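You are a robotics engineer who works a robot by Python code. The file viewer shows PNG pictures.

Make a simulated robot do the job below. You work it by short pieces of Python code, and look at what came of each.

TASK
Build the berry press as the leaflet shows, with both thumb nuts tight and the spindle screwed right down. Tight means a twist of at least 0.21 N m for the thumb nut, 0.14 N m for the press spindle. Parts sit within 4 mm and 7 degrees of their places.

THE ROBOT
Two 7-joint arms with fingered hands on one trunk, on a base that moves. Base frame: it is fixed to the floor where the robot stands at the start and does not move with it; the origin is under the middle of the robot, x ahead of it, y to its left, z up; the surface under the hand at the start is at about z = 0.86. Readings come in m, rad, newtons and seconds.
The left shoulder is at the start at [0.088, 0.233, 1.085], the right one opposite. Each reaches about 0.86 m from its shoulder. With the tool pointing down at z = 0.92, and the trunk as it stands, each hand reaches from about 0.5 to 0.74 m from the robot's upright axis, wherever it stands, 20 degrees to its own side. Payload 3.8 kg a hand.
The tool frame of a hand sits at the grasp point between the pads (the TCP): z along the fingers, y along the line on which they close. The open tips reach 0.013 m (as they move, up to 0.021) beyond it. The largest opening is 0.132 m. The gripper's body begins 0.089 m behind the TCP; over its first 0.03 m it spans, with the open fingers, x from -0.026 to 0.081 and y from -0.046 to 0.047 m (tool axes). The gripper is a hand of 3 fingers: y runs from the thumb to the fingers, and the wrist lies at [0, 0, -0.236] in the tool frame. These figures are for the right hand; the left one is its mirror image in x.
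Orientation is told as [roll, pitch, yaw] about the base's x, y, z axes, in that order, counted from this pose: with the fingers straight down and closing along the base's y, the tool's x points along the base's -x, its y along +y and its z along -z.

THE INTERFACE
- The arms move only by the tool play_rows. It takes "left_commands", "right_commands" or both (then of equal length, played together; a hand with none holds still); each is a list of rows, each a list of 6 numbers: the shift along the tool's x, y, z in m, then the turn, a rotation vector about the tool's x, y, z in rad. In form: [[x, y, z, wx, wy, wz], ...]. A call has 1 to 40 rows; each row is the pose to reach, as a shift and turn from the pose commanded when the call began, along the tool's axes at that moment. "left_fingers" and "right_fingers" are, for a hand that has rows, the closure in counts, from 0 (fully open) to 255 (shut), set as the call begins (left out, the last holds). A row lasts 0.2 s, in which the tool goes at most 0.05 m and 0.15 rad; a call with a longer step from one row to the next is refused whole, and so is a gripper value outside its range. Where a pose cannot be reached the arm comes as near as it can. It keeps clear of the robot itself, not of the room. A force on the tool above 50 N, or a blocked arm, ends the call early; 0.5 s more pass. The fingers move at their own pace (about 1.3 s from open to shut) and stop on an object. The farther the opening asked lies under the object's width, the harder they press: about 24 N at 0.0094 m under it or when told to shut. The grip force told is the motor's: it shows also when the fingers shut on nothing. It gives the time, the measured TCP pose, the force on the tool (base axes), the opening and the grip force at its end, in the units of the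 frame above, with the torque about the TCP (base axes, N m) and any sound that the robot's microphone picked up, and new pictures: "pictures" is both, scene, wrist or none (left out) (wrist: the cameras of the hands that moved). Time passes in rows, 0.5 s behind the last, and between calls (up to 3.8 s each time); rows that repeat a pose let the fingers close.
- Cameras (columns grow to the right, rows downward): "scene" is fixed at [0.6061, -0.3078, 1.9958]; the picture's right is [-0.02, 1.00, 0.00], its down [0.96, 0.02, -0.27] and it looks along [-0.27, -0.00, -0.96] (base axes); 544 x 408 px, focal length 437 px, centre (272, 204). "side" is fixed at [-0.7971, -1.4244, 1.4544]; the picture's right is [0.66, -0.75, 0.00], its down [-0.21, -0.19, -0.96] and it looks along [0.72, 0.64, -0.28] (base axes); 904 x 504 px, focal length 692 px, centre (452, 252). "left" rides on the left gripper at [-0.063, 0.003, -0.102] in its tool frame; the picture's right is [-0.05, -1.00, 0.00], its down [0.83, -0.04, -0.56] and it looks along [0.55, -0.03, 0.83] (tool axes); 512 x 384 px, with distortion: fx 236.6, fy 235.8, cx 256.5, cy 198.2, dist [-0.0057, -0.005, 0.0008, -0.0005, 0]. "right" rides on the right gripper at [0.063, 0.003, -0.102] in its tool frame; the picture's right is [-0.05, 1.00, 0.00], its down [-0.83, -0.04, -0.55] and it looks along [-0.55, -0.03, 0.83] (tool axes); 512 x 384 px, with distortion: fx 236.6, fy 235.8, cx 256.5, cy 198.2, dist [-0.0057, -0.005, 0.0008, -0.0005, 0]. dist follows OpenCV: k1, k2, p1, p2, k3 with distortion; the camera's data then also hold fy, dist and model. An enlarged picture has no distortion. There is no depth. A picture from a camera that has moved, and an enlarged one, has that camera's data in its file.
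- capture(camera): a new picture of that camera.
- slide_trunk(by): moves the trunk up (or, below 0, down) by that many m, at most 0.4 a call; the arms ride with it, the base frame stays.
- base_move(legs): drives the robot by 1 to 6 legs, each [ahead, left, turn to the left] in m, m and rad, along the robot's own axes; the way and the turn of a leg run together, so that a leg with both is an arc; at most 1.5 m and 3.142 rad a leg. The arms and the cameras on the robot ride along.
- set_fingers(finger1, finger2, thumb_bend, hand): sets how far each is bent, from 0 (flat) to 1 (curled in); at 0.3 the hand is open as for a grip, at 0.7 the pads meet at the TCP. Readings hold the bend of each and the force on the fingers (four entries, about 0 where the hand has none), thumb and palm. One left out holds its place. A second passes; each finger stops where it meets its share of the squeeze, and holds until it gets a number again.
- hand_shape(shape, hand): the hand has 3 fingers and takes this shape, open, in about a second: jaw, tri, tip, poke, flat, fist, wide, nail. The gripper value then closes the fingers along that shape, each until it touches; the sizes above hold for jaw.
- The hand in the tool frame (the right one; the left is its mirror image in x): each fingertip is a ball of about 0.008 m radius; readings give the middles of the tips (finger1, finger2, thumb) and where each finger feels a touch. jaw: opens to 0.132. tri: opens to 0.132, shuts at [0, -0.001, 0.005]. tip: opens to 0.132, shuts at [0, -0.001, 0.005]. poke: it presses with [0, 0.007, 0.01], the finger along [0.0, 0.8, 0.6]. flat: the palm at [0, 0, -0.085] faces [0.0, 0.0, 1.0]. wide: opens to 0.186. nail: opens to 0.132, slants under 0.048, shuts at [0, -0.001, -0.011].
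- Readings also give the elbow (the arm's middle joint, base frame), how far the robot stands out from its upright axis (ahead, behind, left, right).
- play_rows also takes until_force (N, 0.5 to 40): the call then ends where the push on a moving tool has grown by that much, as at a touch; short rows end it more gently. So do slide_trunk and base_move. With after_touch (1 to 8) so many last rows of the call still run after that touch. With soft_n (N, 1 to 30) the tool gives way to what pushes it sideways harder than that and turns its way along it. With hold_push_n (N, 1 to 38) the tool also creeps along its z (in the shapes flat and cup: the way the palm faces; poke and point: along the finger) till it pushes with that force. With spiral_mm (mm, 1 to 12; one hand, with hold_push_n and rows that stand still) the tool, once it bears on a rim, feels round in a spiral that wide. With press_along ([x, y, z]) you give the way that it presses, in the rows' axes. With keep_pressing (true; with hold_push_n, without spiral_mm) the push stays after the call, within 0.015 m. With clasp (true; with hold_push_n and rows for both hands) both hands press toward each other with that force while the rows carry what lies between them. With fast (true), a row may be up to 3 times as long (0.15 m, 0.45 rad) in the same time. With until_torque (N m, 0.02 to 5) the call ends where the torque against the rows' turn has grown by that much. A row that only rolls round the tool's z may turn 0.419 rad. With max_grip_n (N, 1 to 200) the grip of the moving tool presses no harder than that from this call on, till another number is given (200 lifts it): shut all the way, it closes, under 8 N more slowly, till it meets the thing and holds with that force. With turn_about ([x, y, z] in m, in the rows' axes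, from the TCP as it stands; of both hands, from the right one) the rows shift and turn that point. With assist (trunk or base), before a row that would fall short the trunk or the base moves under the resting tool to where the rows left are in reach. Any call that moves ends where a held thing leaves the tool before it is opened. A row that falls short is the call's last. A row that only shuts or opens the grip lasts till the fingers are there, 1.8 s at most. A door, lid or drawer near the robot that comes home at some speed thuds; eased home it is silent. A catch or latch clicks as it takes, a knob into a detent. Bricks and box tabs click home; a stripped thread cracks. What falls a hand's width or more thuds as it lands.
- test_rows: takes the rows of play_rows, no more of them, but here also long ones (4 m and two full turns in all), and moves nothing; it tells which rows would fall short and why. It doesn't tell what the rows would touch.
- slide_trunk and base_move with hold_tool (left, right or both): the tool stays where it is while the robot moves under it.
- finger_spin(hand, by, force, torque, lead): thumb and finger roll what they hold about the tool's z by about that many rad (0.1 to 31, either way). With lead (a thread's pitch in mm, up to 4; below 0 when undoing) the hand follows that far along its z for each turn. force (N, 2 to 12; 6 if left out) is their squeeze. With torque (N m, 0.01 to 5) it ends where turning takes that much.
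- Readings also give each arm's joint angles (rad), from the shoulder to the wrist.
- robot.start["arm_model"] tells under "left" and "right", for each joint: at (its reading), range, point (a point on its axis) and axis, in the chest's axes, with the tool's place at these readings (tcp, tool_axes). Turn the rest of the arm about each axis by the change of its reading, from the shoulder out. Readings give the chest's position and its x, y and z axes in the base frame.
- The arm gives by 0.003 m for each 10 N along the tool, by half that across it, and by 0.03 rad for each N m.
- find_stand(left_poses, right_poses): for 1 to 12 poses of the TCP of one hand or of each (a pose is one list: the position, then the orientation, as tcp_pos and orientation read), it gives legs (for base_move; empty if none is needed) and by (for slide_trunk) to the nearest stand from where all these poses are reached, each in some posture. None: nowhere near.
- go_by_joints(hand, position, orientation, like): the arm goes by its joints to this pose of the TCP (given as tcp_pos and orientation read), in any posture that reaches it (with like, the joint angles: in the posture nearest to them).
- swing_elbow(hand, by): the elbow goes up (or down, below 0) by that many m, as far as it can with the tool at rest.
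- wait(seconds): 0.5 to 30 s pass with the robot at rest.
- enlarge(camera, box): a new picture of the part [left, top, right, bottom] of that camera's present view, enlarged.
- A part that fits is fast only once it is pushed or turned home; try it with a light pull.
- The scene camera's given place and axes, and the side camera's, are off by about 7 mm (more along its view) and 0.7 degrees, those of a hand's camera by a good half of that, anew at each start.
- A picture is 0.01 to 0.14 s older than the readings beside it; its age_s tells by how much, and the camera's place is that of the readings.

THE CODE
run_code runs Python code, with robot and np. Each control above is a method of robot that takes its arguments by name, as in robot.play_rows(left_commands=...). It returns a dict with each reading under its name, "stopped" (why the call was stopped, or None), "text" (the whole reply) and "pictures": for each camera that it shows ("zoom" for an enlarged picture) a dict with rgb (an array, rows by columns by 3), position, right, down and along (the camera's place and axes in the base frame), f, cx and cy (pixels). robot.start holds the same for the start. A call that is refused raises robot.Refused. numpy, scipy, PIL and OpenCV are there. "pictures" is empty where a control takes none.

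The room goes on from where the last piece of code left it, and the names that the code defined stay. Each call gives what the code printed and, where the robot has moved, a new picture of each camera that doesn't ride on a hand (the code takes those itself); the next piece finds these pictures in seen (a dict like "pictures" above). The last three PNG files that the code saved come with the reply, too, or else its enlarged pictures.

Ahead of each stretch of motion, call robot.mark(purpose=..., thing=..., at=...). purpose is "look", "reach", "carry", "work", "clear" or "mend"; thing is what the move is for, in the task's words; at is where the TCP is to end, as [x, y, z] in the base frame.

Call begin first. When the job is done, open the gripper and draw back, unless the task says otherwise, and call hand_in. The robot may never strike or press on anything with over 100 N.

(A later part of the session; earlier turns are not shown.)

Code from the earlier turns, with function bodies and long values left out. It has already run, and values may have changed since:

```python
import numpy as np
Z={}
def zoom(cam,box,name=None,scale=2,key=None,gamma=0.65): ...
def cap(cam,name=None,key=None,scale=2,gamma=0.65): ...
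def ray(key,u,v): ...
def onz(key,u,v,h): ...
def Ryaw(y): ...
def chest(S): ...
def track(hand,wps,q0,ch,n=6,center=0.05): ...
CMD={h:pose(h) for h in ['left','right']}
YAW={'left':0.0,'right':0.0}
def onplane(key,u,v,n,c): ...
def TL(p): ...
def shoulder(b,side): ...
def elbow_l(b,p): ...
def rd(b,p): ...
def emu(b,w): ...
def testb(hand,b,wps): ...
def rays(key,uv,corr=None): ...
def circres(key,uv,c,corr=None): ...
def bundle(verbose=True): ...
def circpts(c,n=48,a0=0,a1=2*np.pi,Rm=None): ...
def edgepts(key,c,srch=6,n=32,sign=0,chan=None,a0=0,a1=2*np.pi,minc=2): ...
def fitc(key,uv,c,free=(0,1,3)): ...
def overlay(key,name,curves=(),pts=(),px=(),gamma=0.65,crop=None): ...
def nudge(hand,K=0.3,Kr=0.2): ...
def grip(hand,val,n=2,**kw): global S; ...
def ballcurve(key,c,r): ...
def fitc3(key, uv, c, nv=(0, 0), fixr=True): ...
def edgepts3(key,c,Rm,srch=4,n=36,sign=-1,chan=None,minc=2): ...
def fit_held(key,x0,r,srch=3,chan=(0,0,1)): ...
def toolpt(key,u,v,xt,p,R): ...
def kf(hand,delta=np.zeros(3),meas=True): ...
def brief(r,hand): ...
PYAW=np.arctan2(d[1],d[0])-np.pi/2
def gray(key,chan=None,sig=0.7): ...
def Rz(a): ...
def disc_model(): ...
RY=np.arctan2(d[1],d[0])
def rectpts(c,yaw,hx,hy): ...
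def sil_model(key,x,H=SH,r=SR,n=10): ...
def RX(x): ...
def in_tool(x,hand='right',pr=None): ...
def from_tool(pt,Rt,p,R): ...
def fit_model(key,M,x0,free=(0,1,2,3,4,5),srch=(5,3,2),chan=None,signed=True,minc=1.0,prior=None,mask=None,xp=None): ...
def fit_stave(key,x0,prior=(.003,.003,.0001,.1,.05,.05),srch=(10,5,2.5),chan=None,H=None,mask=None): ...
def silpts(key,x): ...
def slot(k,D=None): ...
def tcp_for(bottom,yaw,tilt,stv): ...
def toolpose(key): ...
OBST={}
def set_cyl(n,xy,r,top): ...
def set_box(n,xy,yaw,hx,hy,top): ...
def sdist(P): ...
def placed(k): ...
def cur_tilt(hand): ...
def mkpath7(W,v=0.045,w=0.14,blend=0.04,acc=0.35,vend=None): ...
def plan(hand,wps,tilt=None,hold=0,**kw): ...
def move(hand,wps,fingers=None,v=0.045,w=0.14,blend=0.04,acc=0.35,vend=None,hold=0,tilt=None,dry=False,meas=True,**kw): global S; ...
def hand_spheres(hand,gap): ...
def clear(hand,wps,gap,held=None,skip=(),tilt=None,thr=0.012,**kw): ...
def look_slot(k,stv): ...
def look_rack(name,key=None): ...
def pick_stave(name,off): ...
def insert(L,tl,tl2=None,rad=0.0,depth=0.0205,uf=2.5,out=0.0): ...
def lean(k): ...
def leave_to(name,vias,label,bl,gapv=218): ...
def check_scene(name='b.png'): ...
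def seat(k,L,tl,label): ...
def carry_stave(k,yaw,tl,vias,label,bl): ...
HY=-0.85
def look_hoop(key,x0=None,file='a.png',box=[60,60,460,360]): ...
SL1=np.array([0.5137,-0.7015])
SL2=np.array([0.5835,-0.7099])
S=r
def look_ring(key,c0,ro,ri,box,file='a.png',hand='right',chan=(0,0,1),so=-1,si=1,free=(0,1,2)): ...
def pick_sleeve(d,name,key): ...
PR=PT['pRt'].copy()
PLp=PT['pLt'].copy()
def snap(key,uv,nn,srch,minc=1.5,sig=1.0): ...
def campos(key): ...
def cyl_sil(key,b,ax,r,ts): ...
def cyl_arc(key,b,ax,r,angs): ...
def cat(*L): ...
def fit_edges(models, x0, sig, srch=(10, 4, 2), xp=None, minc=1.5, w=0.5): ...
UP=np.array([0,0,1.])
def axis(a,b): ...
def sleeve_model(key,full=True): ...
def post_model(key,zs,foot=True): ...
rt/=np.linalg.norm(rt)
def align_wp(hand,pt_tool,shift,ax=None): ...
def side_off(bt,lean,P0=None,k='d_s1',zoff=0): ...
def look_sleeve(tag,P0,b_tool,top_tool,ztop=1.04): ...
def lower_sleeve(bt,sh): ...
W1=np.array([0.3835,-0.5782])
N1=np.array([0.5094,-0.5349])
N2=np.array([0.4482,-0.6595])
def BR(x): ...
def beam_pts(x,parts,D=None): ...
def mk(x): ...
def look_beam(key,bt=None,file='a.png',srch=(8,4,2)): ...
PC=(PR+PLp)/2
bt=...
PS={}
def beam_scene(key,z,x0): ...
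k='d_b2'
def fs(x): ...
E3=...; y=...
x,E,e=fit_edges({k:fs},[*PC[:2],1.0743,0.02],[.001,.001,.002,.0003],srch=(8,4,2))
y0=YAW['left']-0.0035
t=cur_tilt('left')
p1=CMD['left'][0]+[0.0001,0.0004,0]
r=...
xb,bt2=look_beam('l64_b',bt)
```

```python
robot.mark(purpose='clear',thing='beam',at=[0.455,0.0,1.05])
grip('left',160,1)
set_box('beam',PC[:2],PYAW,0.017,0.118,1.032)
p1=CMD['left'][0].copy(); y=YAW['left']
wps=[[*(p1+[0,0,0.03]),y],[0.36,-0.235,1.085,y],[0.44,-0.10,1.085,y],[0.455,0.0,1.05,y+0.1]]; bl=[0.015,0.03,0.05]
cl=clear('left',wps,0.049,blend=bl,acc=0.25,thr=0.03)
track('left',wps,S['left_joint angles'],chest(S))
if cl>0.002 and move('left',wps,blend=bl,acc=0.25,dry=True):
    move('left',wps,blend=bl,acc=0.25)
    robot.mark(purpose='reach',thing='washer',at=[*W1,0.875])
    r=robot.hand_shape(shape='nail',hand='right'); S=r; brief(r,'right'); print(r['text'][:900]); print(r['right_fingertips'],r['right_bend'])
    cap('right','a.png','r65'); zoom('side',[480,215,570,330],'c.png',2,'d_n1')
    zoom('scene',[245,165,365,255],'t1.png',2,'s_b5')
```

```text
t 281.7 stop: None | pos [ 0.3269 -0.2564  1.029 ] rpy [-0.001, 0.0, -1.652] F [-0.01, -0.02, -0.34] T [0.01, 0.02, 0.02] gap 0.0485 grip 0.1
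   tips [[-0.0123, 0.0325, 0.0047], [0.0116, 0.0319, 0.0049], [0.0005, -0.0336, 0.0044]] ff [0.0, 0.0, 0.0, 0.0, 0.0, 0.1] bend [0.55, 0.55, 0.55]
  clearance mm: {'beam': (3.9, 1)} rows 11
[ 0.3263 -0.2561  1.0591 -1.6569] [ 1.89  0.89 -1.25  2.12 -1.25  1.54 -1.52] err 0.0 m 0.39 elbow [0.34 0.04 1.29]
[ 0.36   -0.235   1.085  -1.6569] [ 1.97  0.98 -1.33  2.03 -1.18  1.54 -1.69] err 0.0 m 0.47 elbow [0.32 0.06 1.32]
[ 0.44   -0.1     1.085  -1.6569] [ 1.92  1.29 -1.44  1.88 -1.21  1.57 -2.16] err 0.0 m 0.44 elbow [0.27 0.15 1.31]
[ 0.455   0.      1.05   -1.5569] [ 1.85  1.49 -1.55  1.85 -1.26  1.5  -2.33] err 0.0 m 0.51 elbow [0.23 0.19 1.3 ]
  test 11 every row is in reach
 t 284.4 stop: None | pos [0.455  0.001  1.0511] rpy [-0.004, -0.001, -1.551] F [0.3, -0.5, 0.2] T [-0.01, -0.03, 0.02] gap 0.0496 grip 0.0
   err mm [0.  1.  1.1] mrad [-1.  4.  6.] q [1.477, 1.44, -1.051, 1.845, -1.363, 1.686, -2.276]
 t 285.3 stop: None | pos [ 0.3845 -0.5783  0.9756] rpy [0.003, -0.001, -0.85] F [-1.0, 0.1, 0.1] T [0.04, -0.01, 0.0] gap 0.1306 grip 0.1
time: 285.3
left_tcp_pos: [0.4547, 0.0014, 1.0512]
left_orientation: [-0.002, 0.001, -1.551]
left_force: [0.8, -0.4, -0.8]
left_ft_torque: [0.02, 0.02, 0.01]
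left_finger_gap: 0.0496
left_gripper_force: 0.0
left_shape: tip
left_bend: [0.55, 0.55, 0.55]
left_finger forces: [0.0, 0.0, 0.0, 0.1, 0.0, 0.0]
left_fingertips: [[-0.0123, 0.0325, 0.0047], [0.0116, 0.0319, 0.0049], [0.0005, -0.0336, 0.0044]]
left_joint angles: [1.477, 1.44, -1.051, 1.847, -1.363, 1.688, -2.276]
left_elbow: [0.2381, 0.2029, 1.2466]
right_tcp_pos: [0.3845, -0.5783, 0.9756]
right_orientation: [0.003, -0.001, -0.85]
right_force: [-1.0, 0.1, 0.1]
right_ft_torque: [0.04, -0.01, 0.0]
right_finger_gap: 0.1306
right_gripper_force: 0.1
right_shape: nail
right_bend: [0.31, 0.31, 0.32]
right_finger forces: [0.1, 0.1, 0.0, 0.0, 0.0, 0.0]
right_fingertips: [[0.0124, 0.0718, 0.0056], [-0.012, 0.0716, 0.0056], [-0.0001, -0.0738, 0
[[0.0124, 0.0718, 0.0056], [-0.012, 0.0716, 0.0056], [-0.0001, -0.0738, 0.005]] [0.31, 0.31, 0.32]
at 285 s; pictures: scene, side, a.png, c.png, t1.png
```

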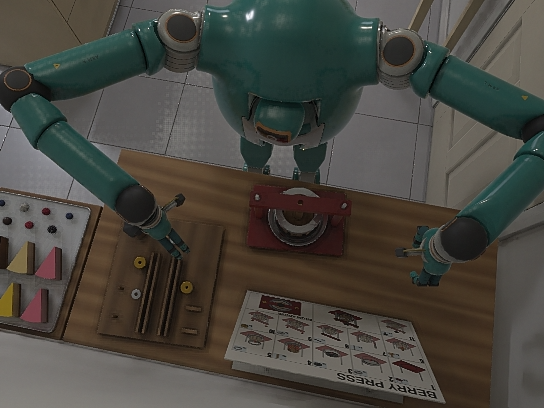

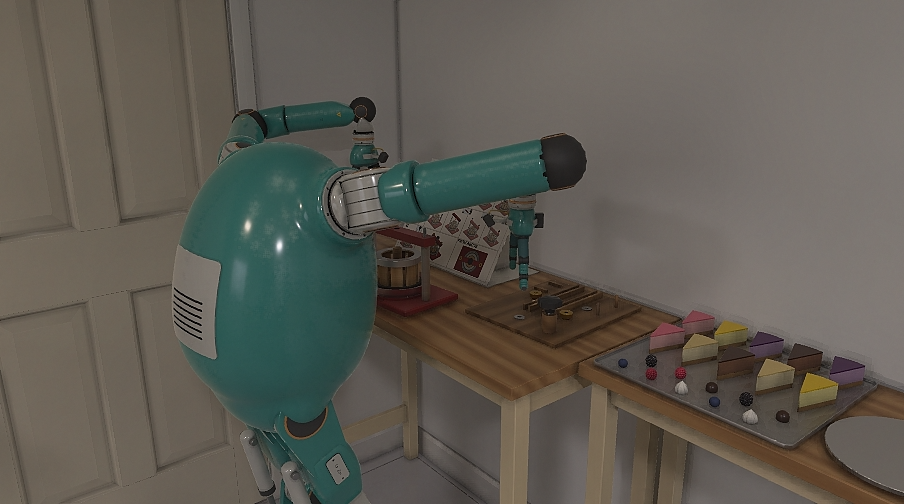

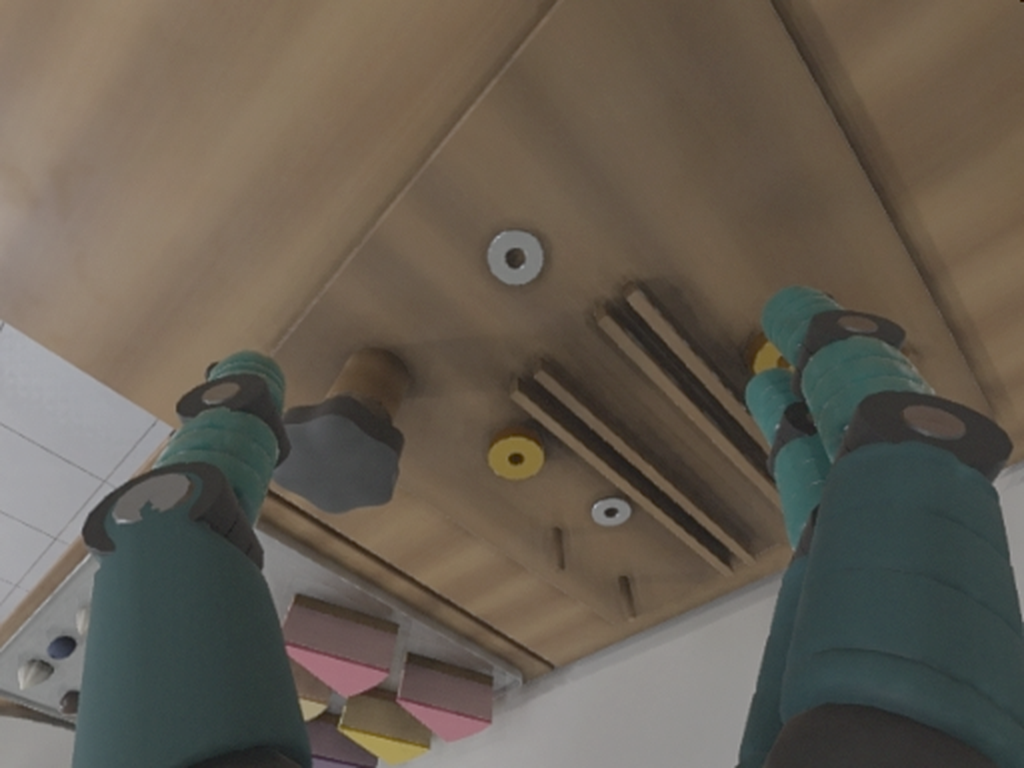

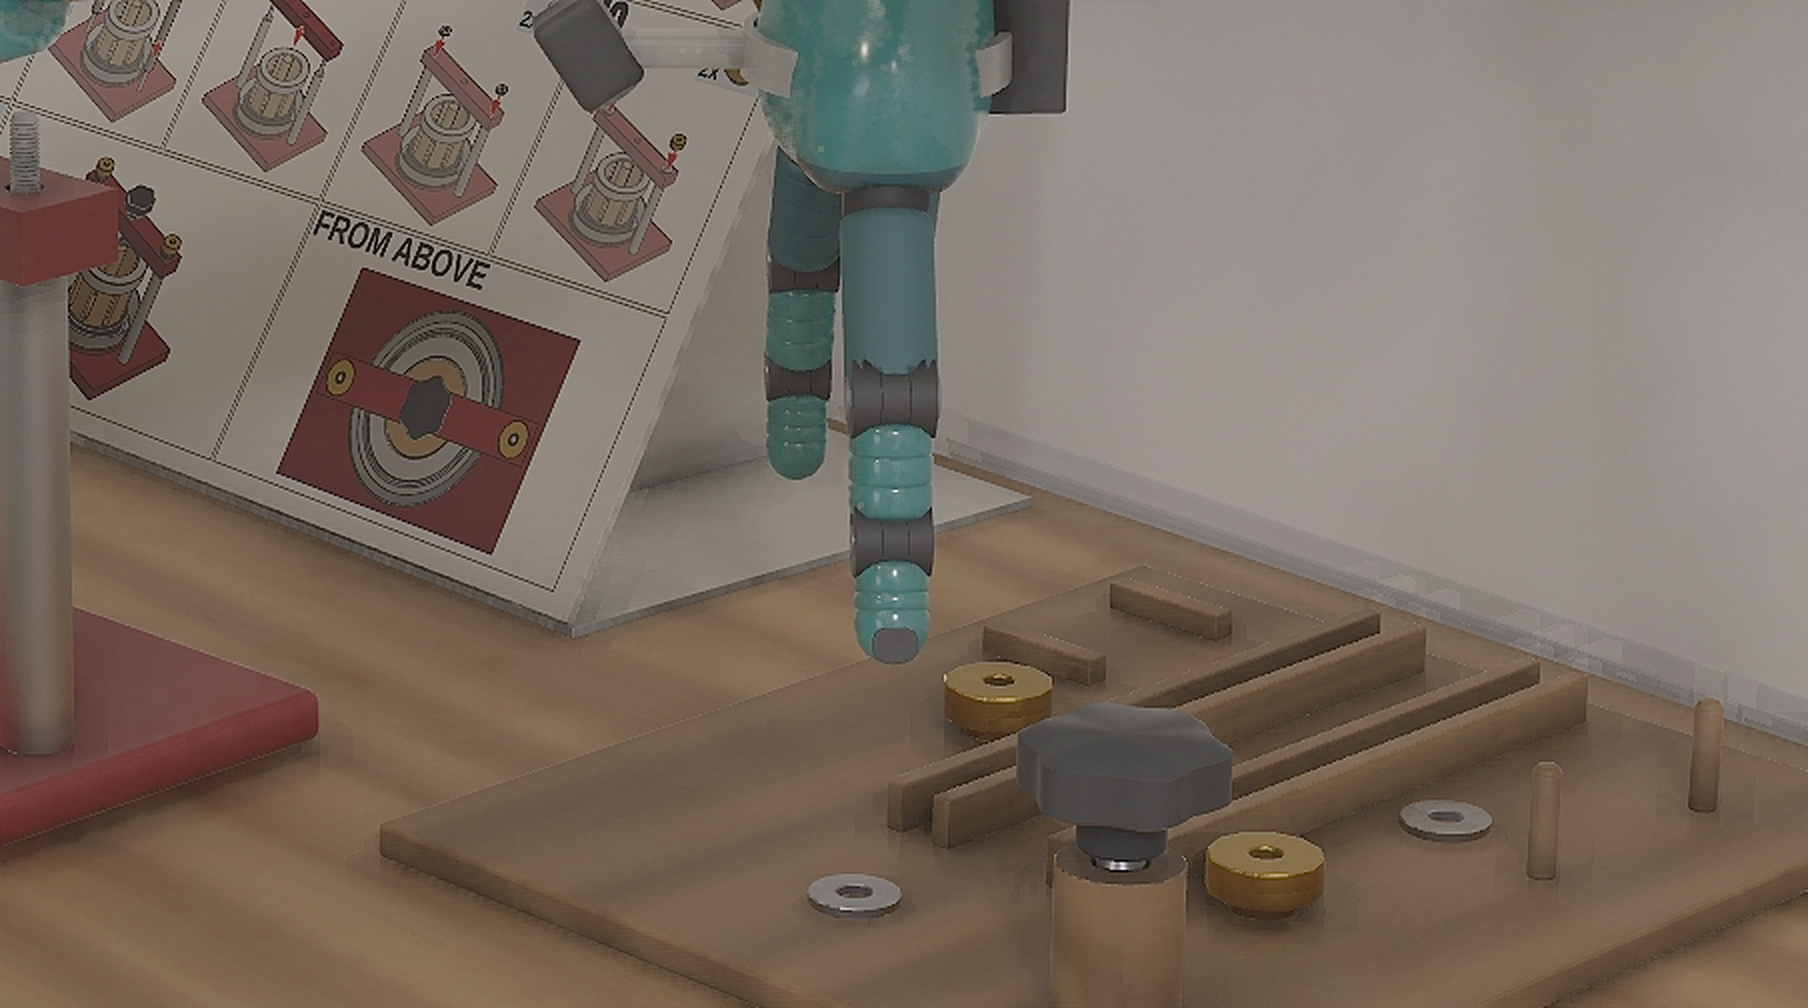

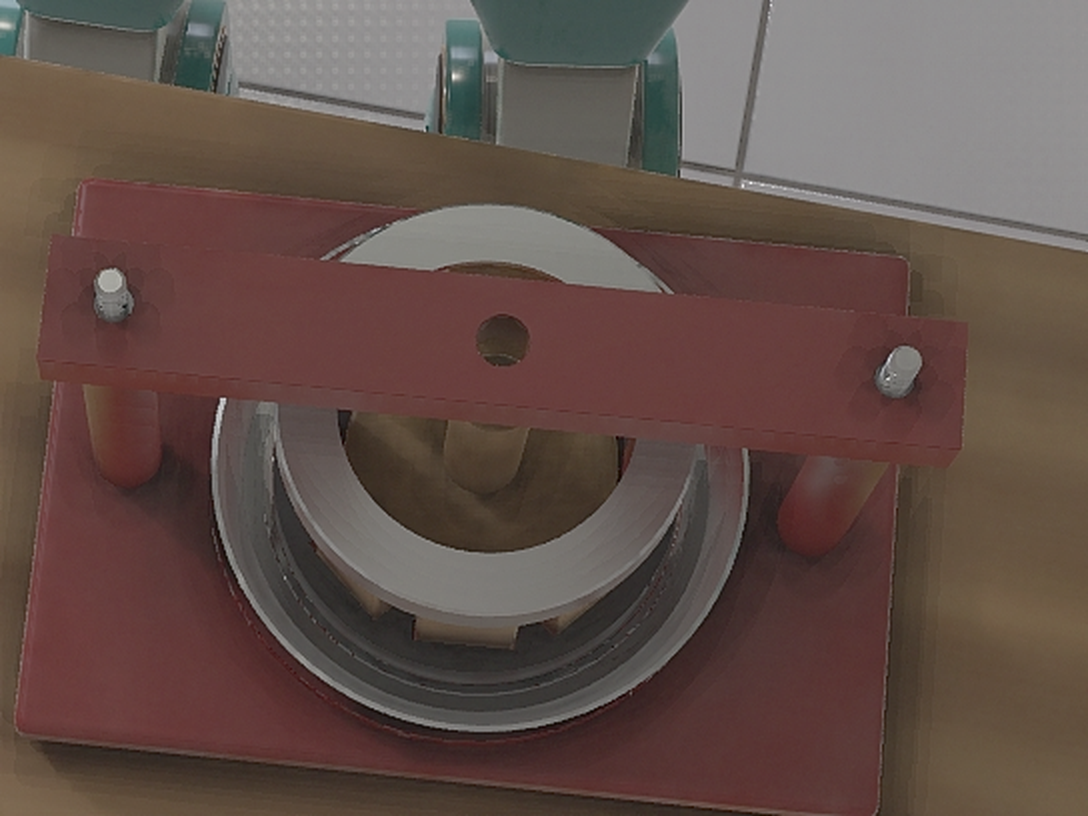

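```python
move('right',[[*W1,0.895,HY]],v=0.016,acc=0.3,fingers=188)
r=S; print(r['right_fingertips'],r['right_bend'])
d=look_ring('r66_w',[*W1,0.8705],0.012,0.0046,[190,110,330,250],'a.png')
zoom('side',[495,275,555,330],'c.png',2,'d_n2')
```

```text
t 287.4 stop: None | pos [ 0.3826 -0.5771  0.8953] rpy [0.003, -0.001, -0.85] F [0.0, -0.2, -0.6] T [-0.02, -0.01, 0.0] gap 0.035 grip 0.1
   err mm [-0.9  1.1  0.3] mrad [ 1. -3.  0.] q [1.534, 1.316, -1.553, 2.032, 1.571, -1.229, 0.239]
[[0.0117, 0.024, -0.0112], [-0.0122, 0.0238, -0.0106], [0.0001, -0.0287, -0.0099]] [0.65, 0.65, 0.47]
outer [ 0.3847 -0.5784  0.8713  0.012 ] 36 0.041 inner [ 0.3848 -0.5784  0.8713  0.0046] 24 0.022 rel mm [  1.5   -0.7  -24.41]
at 287 s; pictures: scene, side, a.png, c.png
```

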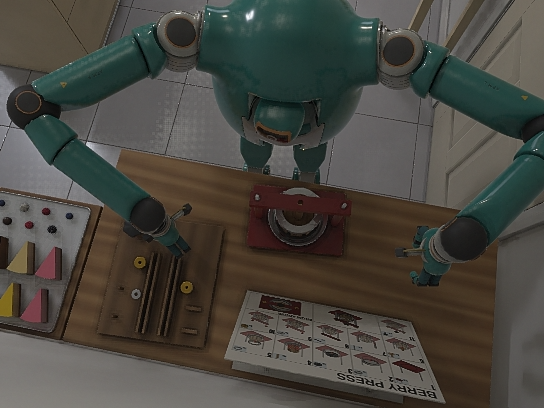

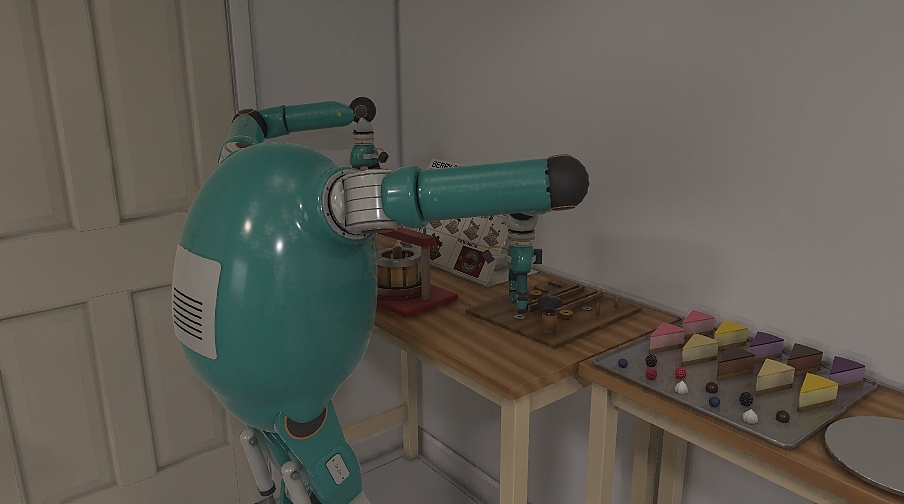

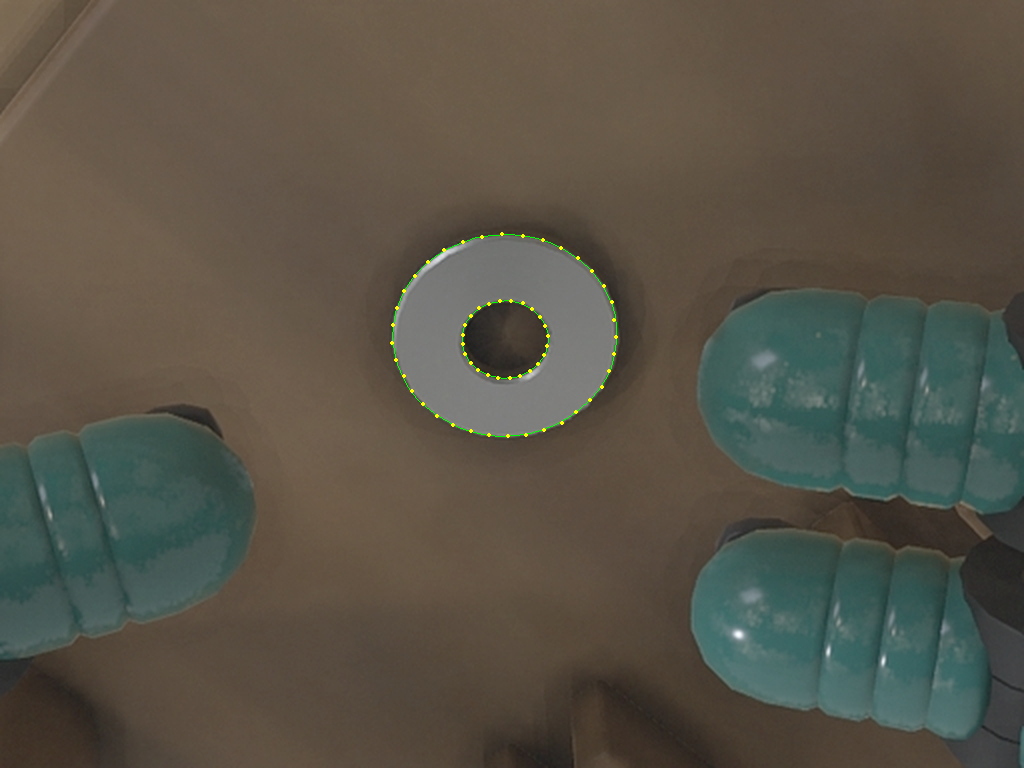

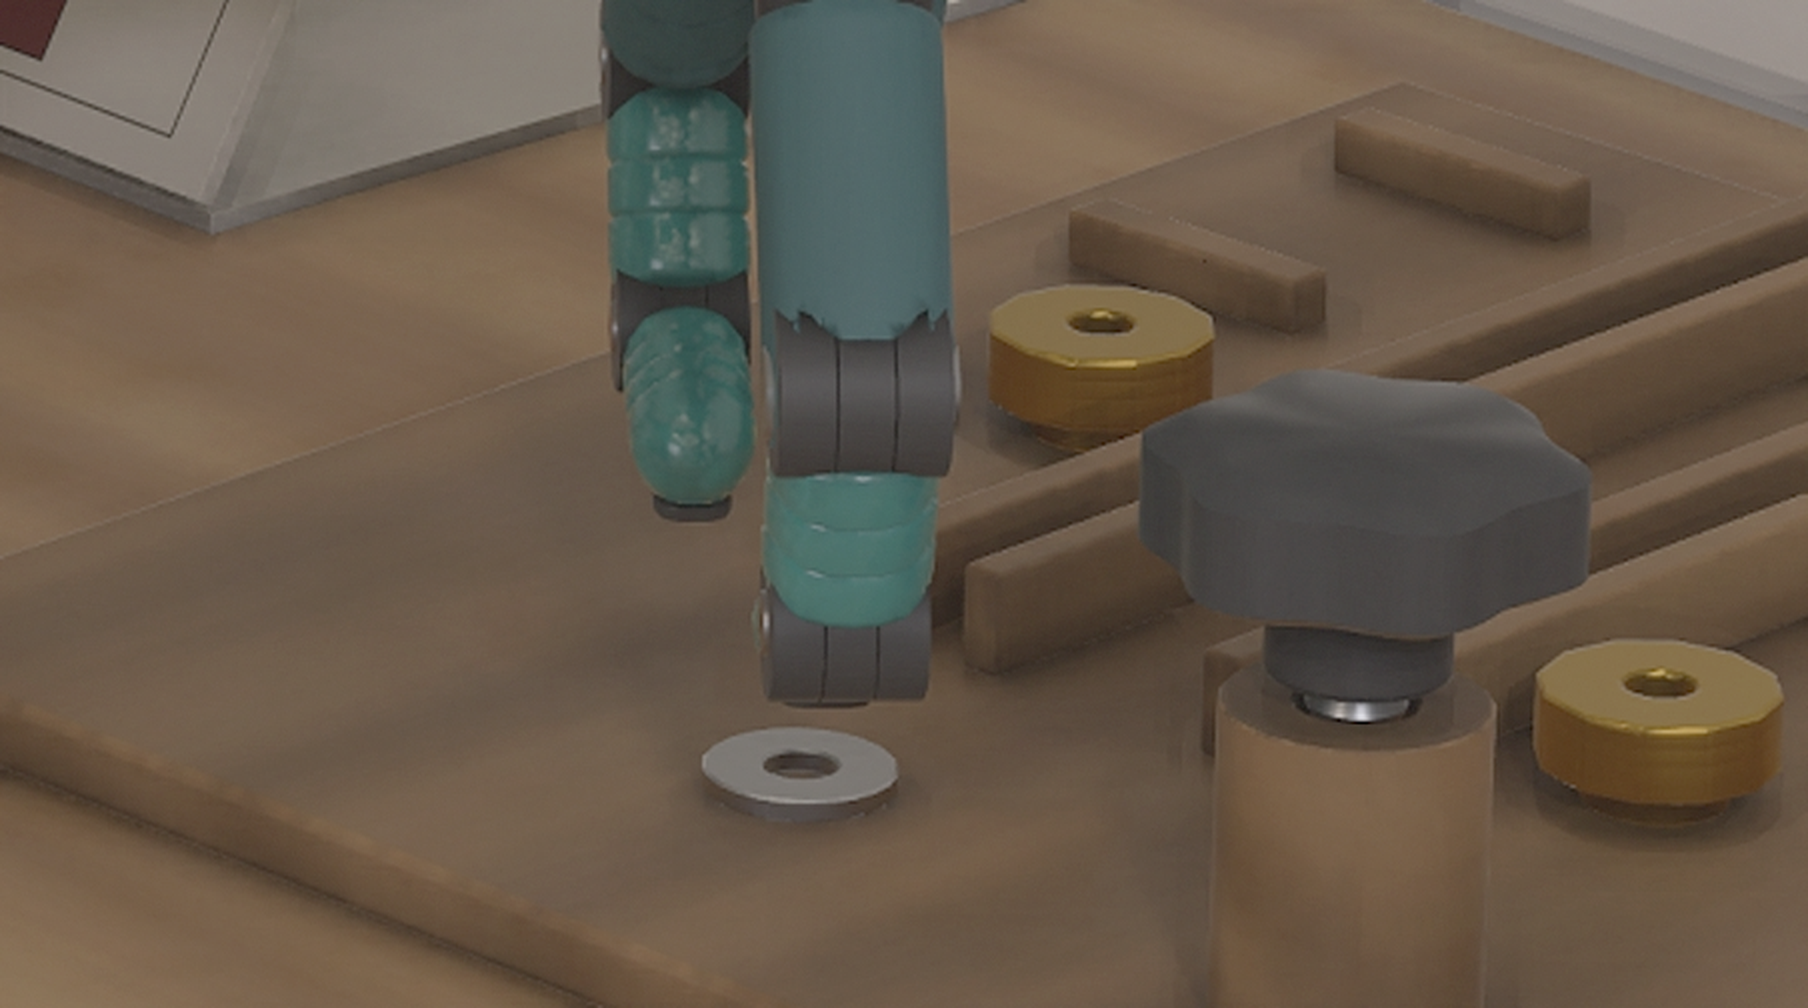

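```python
zoom('right',[56,80,456,380],'a.png',2,'r67_f')
zoom('scene',[120,240,210,345],'t1.png',2,'s_rack')
overlay('r65','b.png')
print(Z['r65']['scale'])
```

```text
2
at 287 s; pictures: a.png, t1.png, b.png
```

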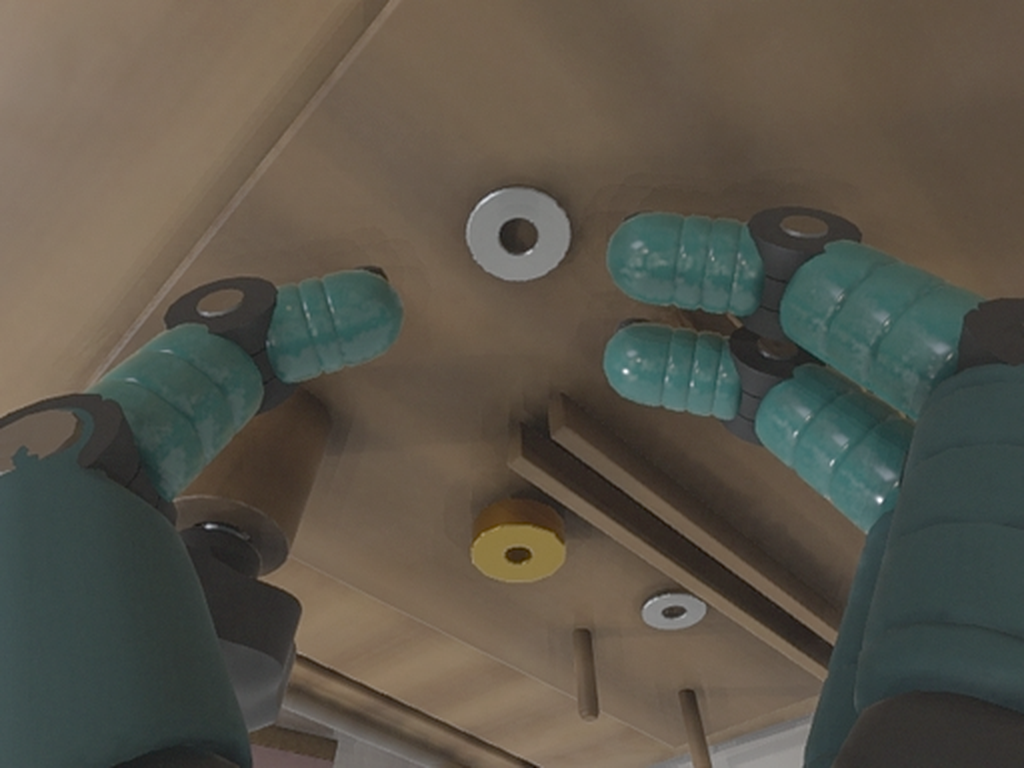

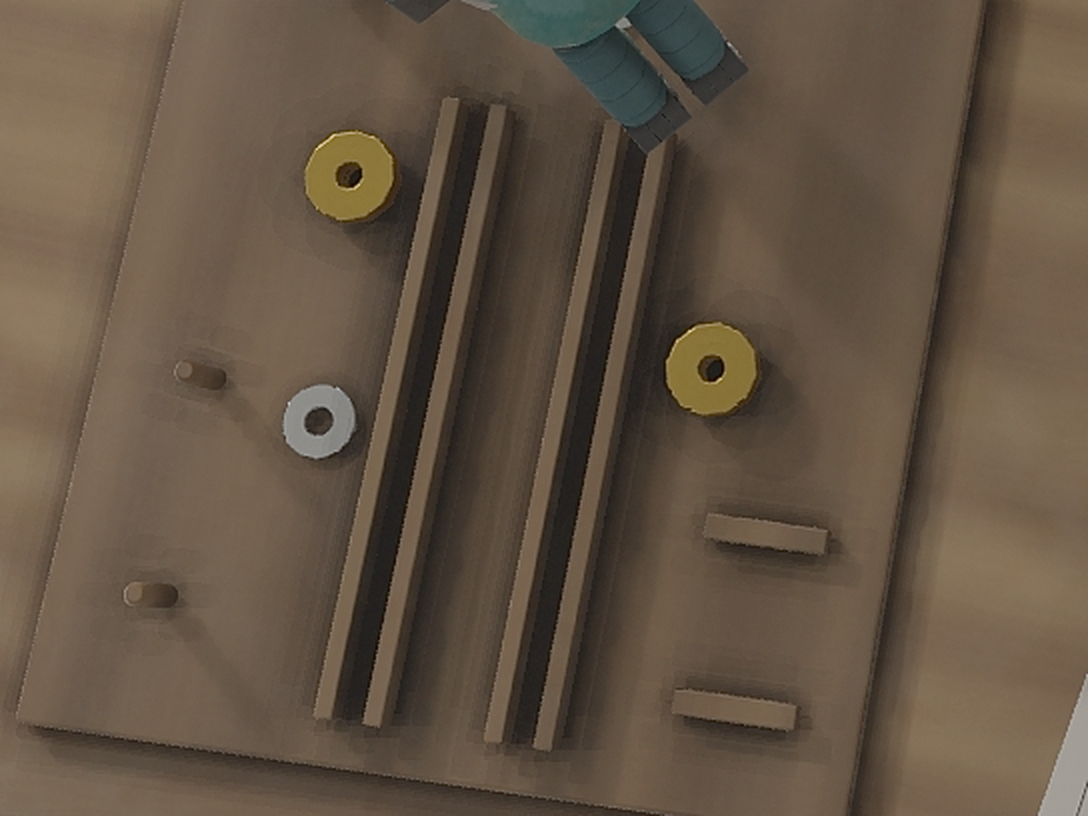

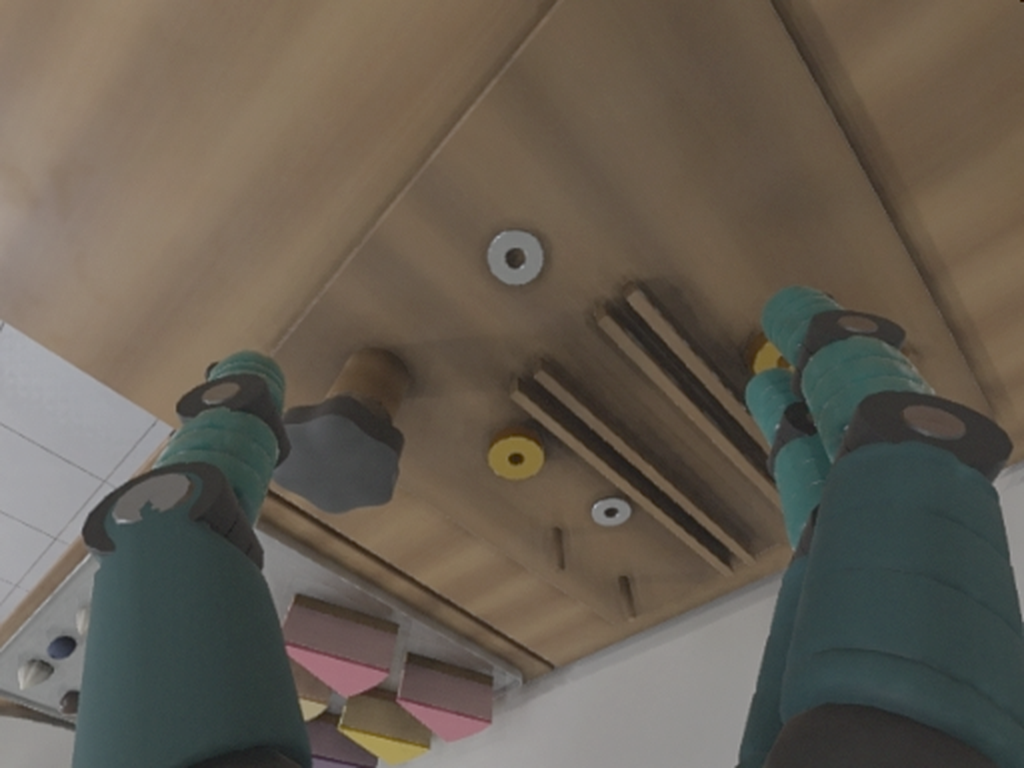

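```python
def on_toolx(key,u,v,xt):
    p,R=toolpose(key); c,dv=ray(key,u,v); c=R.T@(c-p); dv=R.T@dv; return c+dv*(xt-c[0])/dv[0]
print('f1 DIP',on_toolx('r67_f',805,227,0.022),'th DIP',on_toolx('r67_f',221,301,0.0105),'th PIP',on_toolx('r67_f',35,432,0.012))
ZR=0.8815
ends={'B0':((451,98),(323,718)),'B1':((498,105),(372,726)),'A0':((613,121),(493,742)),'A1':((661,128),(542,750))}
for n,(a,b) in ends.items():
    A=onz('s_rack',*a,ZR); B=onz('s_rack',*b,ZR); print(n,A,B); set_box('rail'+n,(A+B)[:2]/2,np.arctan2(*(B-A)[1::-1]),np.linalg.norm(B-A)/2,0.0029,ZR)
print([onz('r65',*uv,ZR) for uv in[(514,393),(538,373),(601,319),(632,293)]],toolpose('r65')[0])
for n,(a,b) in {'k1':((706,524),(828,541)),'k2':((674,700),(797,718))}.items():
    A=onz('s_rack',*a,0.876); B=onz('s_rack',*b,0.876); set_box(n,(A+B)[:2]/2,np.arctan2(*(B-A)[1::-1]),np.linalg.norm(B-A)/2,0.004,0.876)
set_cyl('peg1',SL1,0.0045,0.902); set_cyl('peg2',SL2,0.0045,0.902); set_cyl('n1',N1,0.015,0.8835); set_cyl('n2',N2,0.015,0.8835)
print('w2',onz('s_rack',319,421,0.8705),'n1',onz('s_rack',711,368,0.8835),'n2',onz('s_rack',349,175,0.8835),OBST['knob'])
print('tips',S['right_fingertips'])
zoom('scene',[150,200,215,265],'t1.png',2,'s_f')
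```

```text
f1 DIP [ 0.022   0.0421 -0.0236] th DIP [ 0.0105 -0.048  -0.0178] th PIP [ 0.012  -0.0574 -0.0485]
B0 [ 0.4211 -0.6284  0.8815] [ 0.6202 -0.6511  0.8815]
B1 [ 0.4232 -0.6125  0.8815] [ 0.6223 -0.6352  0.8815]
A0 [ 0.4279 -0.5737  0.8815] [ 0.6265 -0.5963  0.8815]
A1 [ 0.43   -0.5575  0.8815] [ 0.6287 -0.5806  0.8815]
[array([ 0.4227, -0.6287,  0.8815]), array([ 0.4246, -0.6127,  0.8815]), array([ 0.4287, -0.5738,  0.8815]), array([ 0.4307, -0.5567,  0.8815])] [ 0.3827 -0.5779  0.9769]
w2 [ 0.5269 -0.6652  0.8705] n1 [ 0.5086 -0.5349  0.8835] n2 [ 0.4477 -0.6593  0.8835] ('c', array([ 0.366 , -0.6679]), 0.027, 0.94)
tips [[0.0117, 0.024, -0.0112], [-0.0122, 0.0238, -0.0106], [0.0001, -0.0287, -0.0099]]
at 287 s; pictures: t1.png
```

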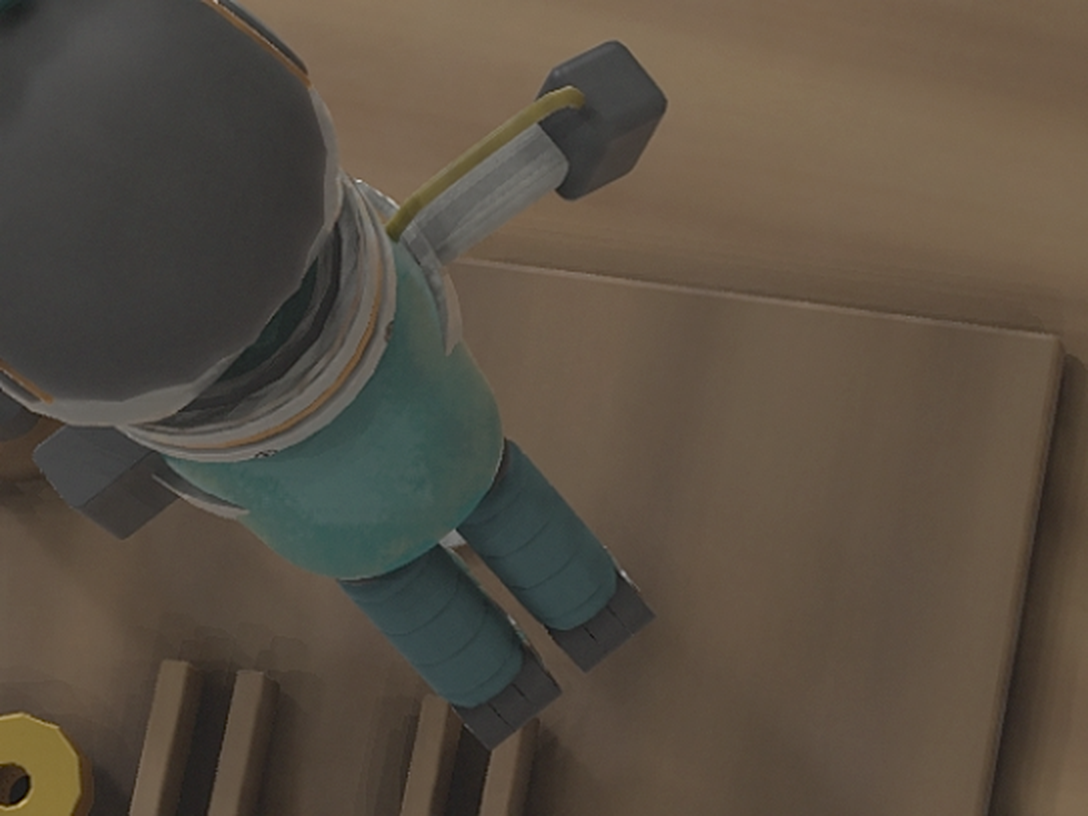

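```python
def nail_spheres(s=0.0):
    # s: how far each tip has closed from the 35 mm opening
    out=[]
    def chain(x,pts,rs):
        for i in range(len(pts)-1):
            for t in np.linspace(0,1,5): out.append([x,*(np.array(pts[i])*(1-t)+np.array(pts[i+1])*t),rs[i]*(1-t)+rs[i+1]*t])
    def disc(x,y,z,r,hw):
        for a in np.linspace(0,2*np.pi,12,endpoint=False):
            for sx in(-1,1): out.append([x+sx*(hw-0.001),y+(r-0.001)*np.cos(a),z+(r-0.001)*np.sin(a),0.001])
    for x in(0.012,-0.012):
        pts=[(0.024-s,-0.011),(0.042-s*0.9,-0.023),(0.059-s*0.4,-0.052),(0.028,-0.092)]; chain(x,pts,[.008,.009,.0105,.011]); disc(x,*pts[1],0.0095,0.0095); disc(x,*pts[2],0.011,0.0105)
    pts=[(-0.0287+s,-0.010),(-0.048+s*0.9,-0.018),(-0.058+s*0.4,-0.0485),(-0.028,-0.092)]; chain(0,pts,[.009,.0098,.0115,.012]); disc(0,*pts[1],0.0105,0.0105); disc(0,*pts[2],0.012,0.0115)
    for y in(-.022,0,.022):
        for z in(-.114,-.14): out.append([0,y,z,0.026])
    out+= [[0.063,0.003,-0.104,0.019],[0.04,0.003,-0.11,0.012],[-0.038,0,-0.115,0.018]]
    return np.array(out)
def room(Sx,p,yaw,skip=()):
    P=np.array(p)+Sx[:,:3]@Ryaw(yaw).T; D={n:(d-Sx[:,3]).min() for n,d in sdist(P).items() if n not in skip}; n=min(D,key=D.get); return D[n],n
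NSP=np.r_[nail_spheres(0),nail_spheres(0.011)]
W1=np.array([0.384,-0.5784]); W2=np.array([0.5269,-0.6652])
for yaw in np.arange(-1.3,0.7,0.1): d_,n=room(NSP,[*W1,0.866],yaw); print(round(yaw,2),round(d_*1000,1),n,end=' | ')
print()
for o in(0,0.002,0.004):
    print('offset',o)
    for yaw in np.r_[np.arange(-2.3,-1.6,0.05),np.arange(1.3,2.1,0.05)]:
        d_,n=room(NSP,[*(W2+(Rz(RY)@[0,-o,0])[:2]),0.866],yaw)
        if d_>-0.002: print(round(yaw,2),round(d_*1000,1),n,end=' | ')
    print()
```

```text
-1.3 -1.7 railA0 | -1.2 -2.5 railA0 | -1.1 -1.8 railA0 | -1.0 -2.0 railA0 | -0.9 0.3 railA1 | -0.8 -0.7 railA1 | -0.7 -0.3 railA1 | -0.6 1.3 knob | -0.5 -3.4 knob | -0.4 -6.1 knob | -0.3 -6.1 knob | -0.2 -5.2 knob | -0.1 -6.1 knob | 0.0 -6.1 knob | 0.1 -3.5 knob | 0.2 1.2 knob | 0.3 7.0 knob | 0.4 5.5 railB0 | 0.5 2.2 railB0 | 0.6 0.7 railB1 | 
offset 0
-1.9 -0.6 railB0 | -1.85 2.0 railB0 | -1.8 3.3 railB0 | -1.75 2.1 railB0 | -1.7 0.6 railB0 | -1.65 -1.2 railB0 | 1.45 -0.1 railB0 | 1.5 1.4 railB0 | 1.55 2.9 railB0 | 1.6 3.3 railB0 | 1.65 0.6 railB0 | 
offset 0.002
-1.95 -1.3 railB0 | -1.9 1.4 railB0 | -1.85 4.0 railB0 | -1.8 4.7 n2 | -1.75 4.1 railB0 | -1.7 2.6 railB0 | -1.65 0.6 railB0 | 1.4 -0.4 railB0 | 1.45 1.8 railB0 | 1.5 3.4 railB0 | 1.55 4.9 railB0 | 1.6 5.3 railB0 | 1.65 2.6 railB0 | 1.7 -0.0 railB0 | 
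offset 0.004
-2.0 -1.8 railB0 | -1.95 0.7 railB0 | -1.9 3.4 railB0 | -1.85 4.4 peg2 | -1.8 4.9 n2 | -1.75 5.6 n2 | -1.7 4.6 railB0 | -1.65 2.6 railB0 | 1.35 -0.6 railB0 | 1.4 1.6 railB0 | 1.45 3.8 railB0 | 1.5 5.4 railB0 | 1.55 6.9 railB0 | 1.6 7.3 railB0 | 1.65 4.6 railB0 | 1.7 2.0 railB0 | 1.75 -0.6 railB0 |
at 287 s; pictures: none, as the robot has not moved
```

```python
for o in(0,0.001,0.002,0.003):
    print('offset',o)
    for yaw in np.arange(-0.95,-0.5,0.04):
        p_=np.r_[W1,0.866]+Ryaw(yaw)@[o,0,0]
        print(round(yaw,2),round(room(NSP,p_,yaw,('knob',))[0]*1000,1),round(room(NSP,p_,yaw,[n for n in OBST if n!='knob'])[0]*1000,1),end=' | ')
    print()
zoom('scene',[115,208,155,248],'t1.png',2,'s_knob')
overlay('s_knob','t1.png',[circpts([0.366,-0.6679,0.934,0.027])])
```

```text
offset 0
-0.95 -0.6 23.8 | -0.91 0.3 21.1 | -0.87 0.5 18.4 | -0.83 0.7 15.7 | -0.79 -0.9 13.0 | -0.75 -0.9 10.4 | -0.71 -0.6 7.8 | -0.67 0.5 5.4 | -0.63 2.0 3.0 | -0.59 3.8 0.8 | -0.55 5.8 -1.2 | -0.51 7.5 -3.0 | 
offset 0.001
-0.95 0.1 24.8 | -0.91 0.5 22.1 | -0.87 0.9 19.4 | -0.83 0.0 16.7 | -0.79 -0.9 14.0 | -0.75 -0.8 11.3 | -0.71 0.3 8.8 | -0.67 1.4 6.3 | -0.63 3.0 3.9 | -0.59 4.8 1.7 | -0.55 6.8 -0.4 | -0.51 8.5 -2.2 | 
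offset 0.002
-0.95 0.6 25.8 | -0.91 0.9 23.1 | -0.87 1.1 20.4 | -0.83 -0.6 17.6 | -0.79 -0.9 15.0 | -0.75 0.0 12.3 | -0.71 1.1 9.7 | -0.67 2.3 7.2 | -0.63 4.0 4.8 | -0.59 5.8 2.5 | -0.55 7.8 0.4 | -0.51 9.4 -1.5 | 
offset 0.003
-0.95 0.8 26.8 | -0.91 1.3 24.1 | -0.87 0.4 21.4 | -0.83 -0.9 18.6 | -0.79 -0.2 15.9 | -0.75 0.8 13.3 | -0.71 1.9 10.7 | -0.67 3.2 8.2 | -0.63 5.0 5.7 | -0.59 6.8 3.4 | -0.55 8.8 1.2 | -0.51 10.4 -0.8 |
at 287 s; pictures: t1.png
```

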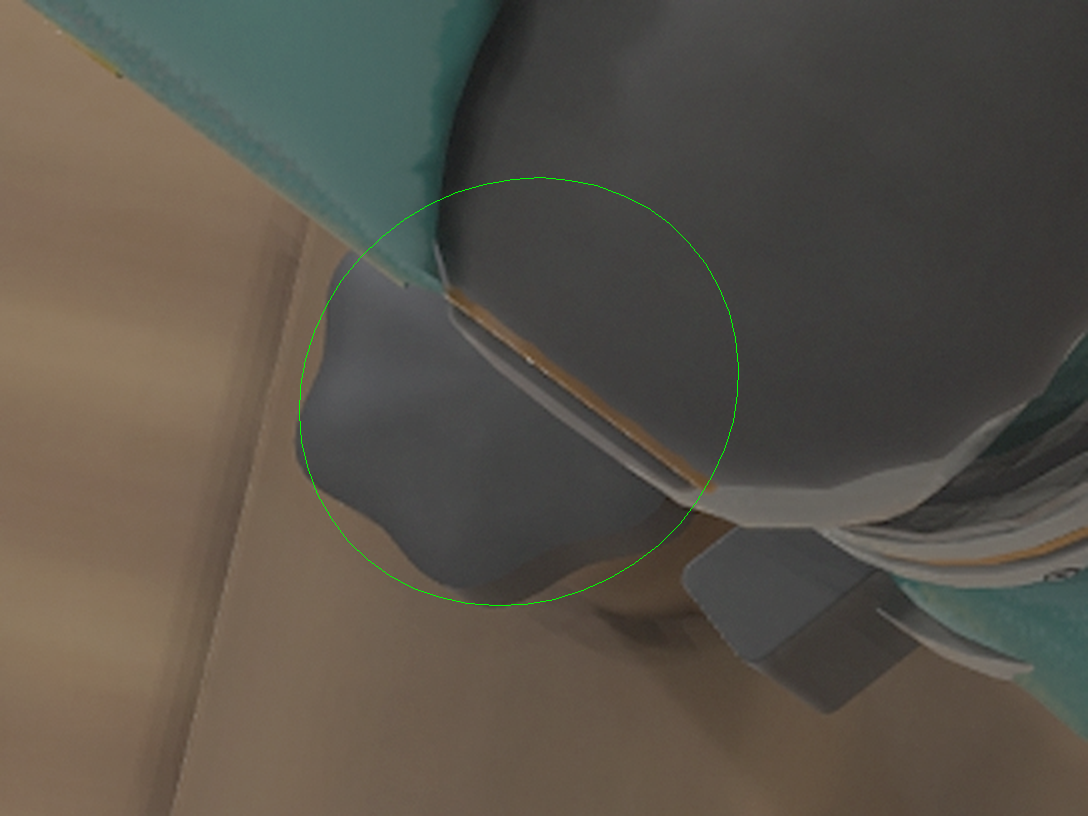

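```python
WY=-0.63
tg=CMD['right'][0]+d+Ryaw(WY)@[0.0008,-0.0003,0]+[0,0,-0.0002]
move('right',[[*tg[:2],tg[2]+0.012,WY],[*tg,WY]],v=0.008,w=0.08,blend=0.004,meas=False)
p0=CMD['right'][0]
d=look_ring('r68_w',p0+[0,0,0],0.012,0.0046,[190,120,330,260],'a.png'); print(CMD['right'][1].T@d*1000)
zoom('right',[56,80,456,380],'b.png',2,'r68_f')
zoom('side',[495,275,555,330],'c.png',2,'d_n3')
```

```text
t 289.0 stop: None | pos [ 0.3834 -0.5787  0.8694] rpy [0.006, 0.0, -0.635] F [-0.2, 0.2, -0.9] T [0.0, 0.0, 0.06] gap 0.0343 grip 0.0
   err mm [-0.6 -0.2 -1. ] mrad [ 5. -4. -5.] q [1.51, 1.288, -1.595, 2.009, 1.529, -1.176, 0.03]
outer [ 0.3842 -0.5791  0.8709  0.012 ] 36 0.083 inner [ 0.3843 -0.5791  0.8709  0.0046] 24 0.036 rel mm [ 0.6  -0.29  0.14]
[-0.6541  0.1211 -0.1383]
at 289 s; pictures: scene, side, a.png, b.png, c.png
```

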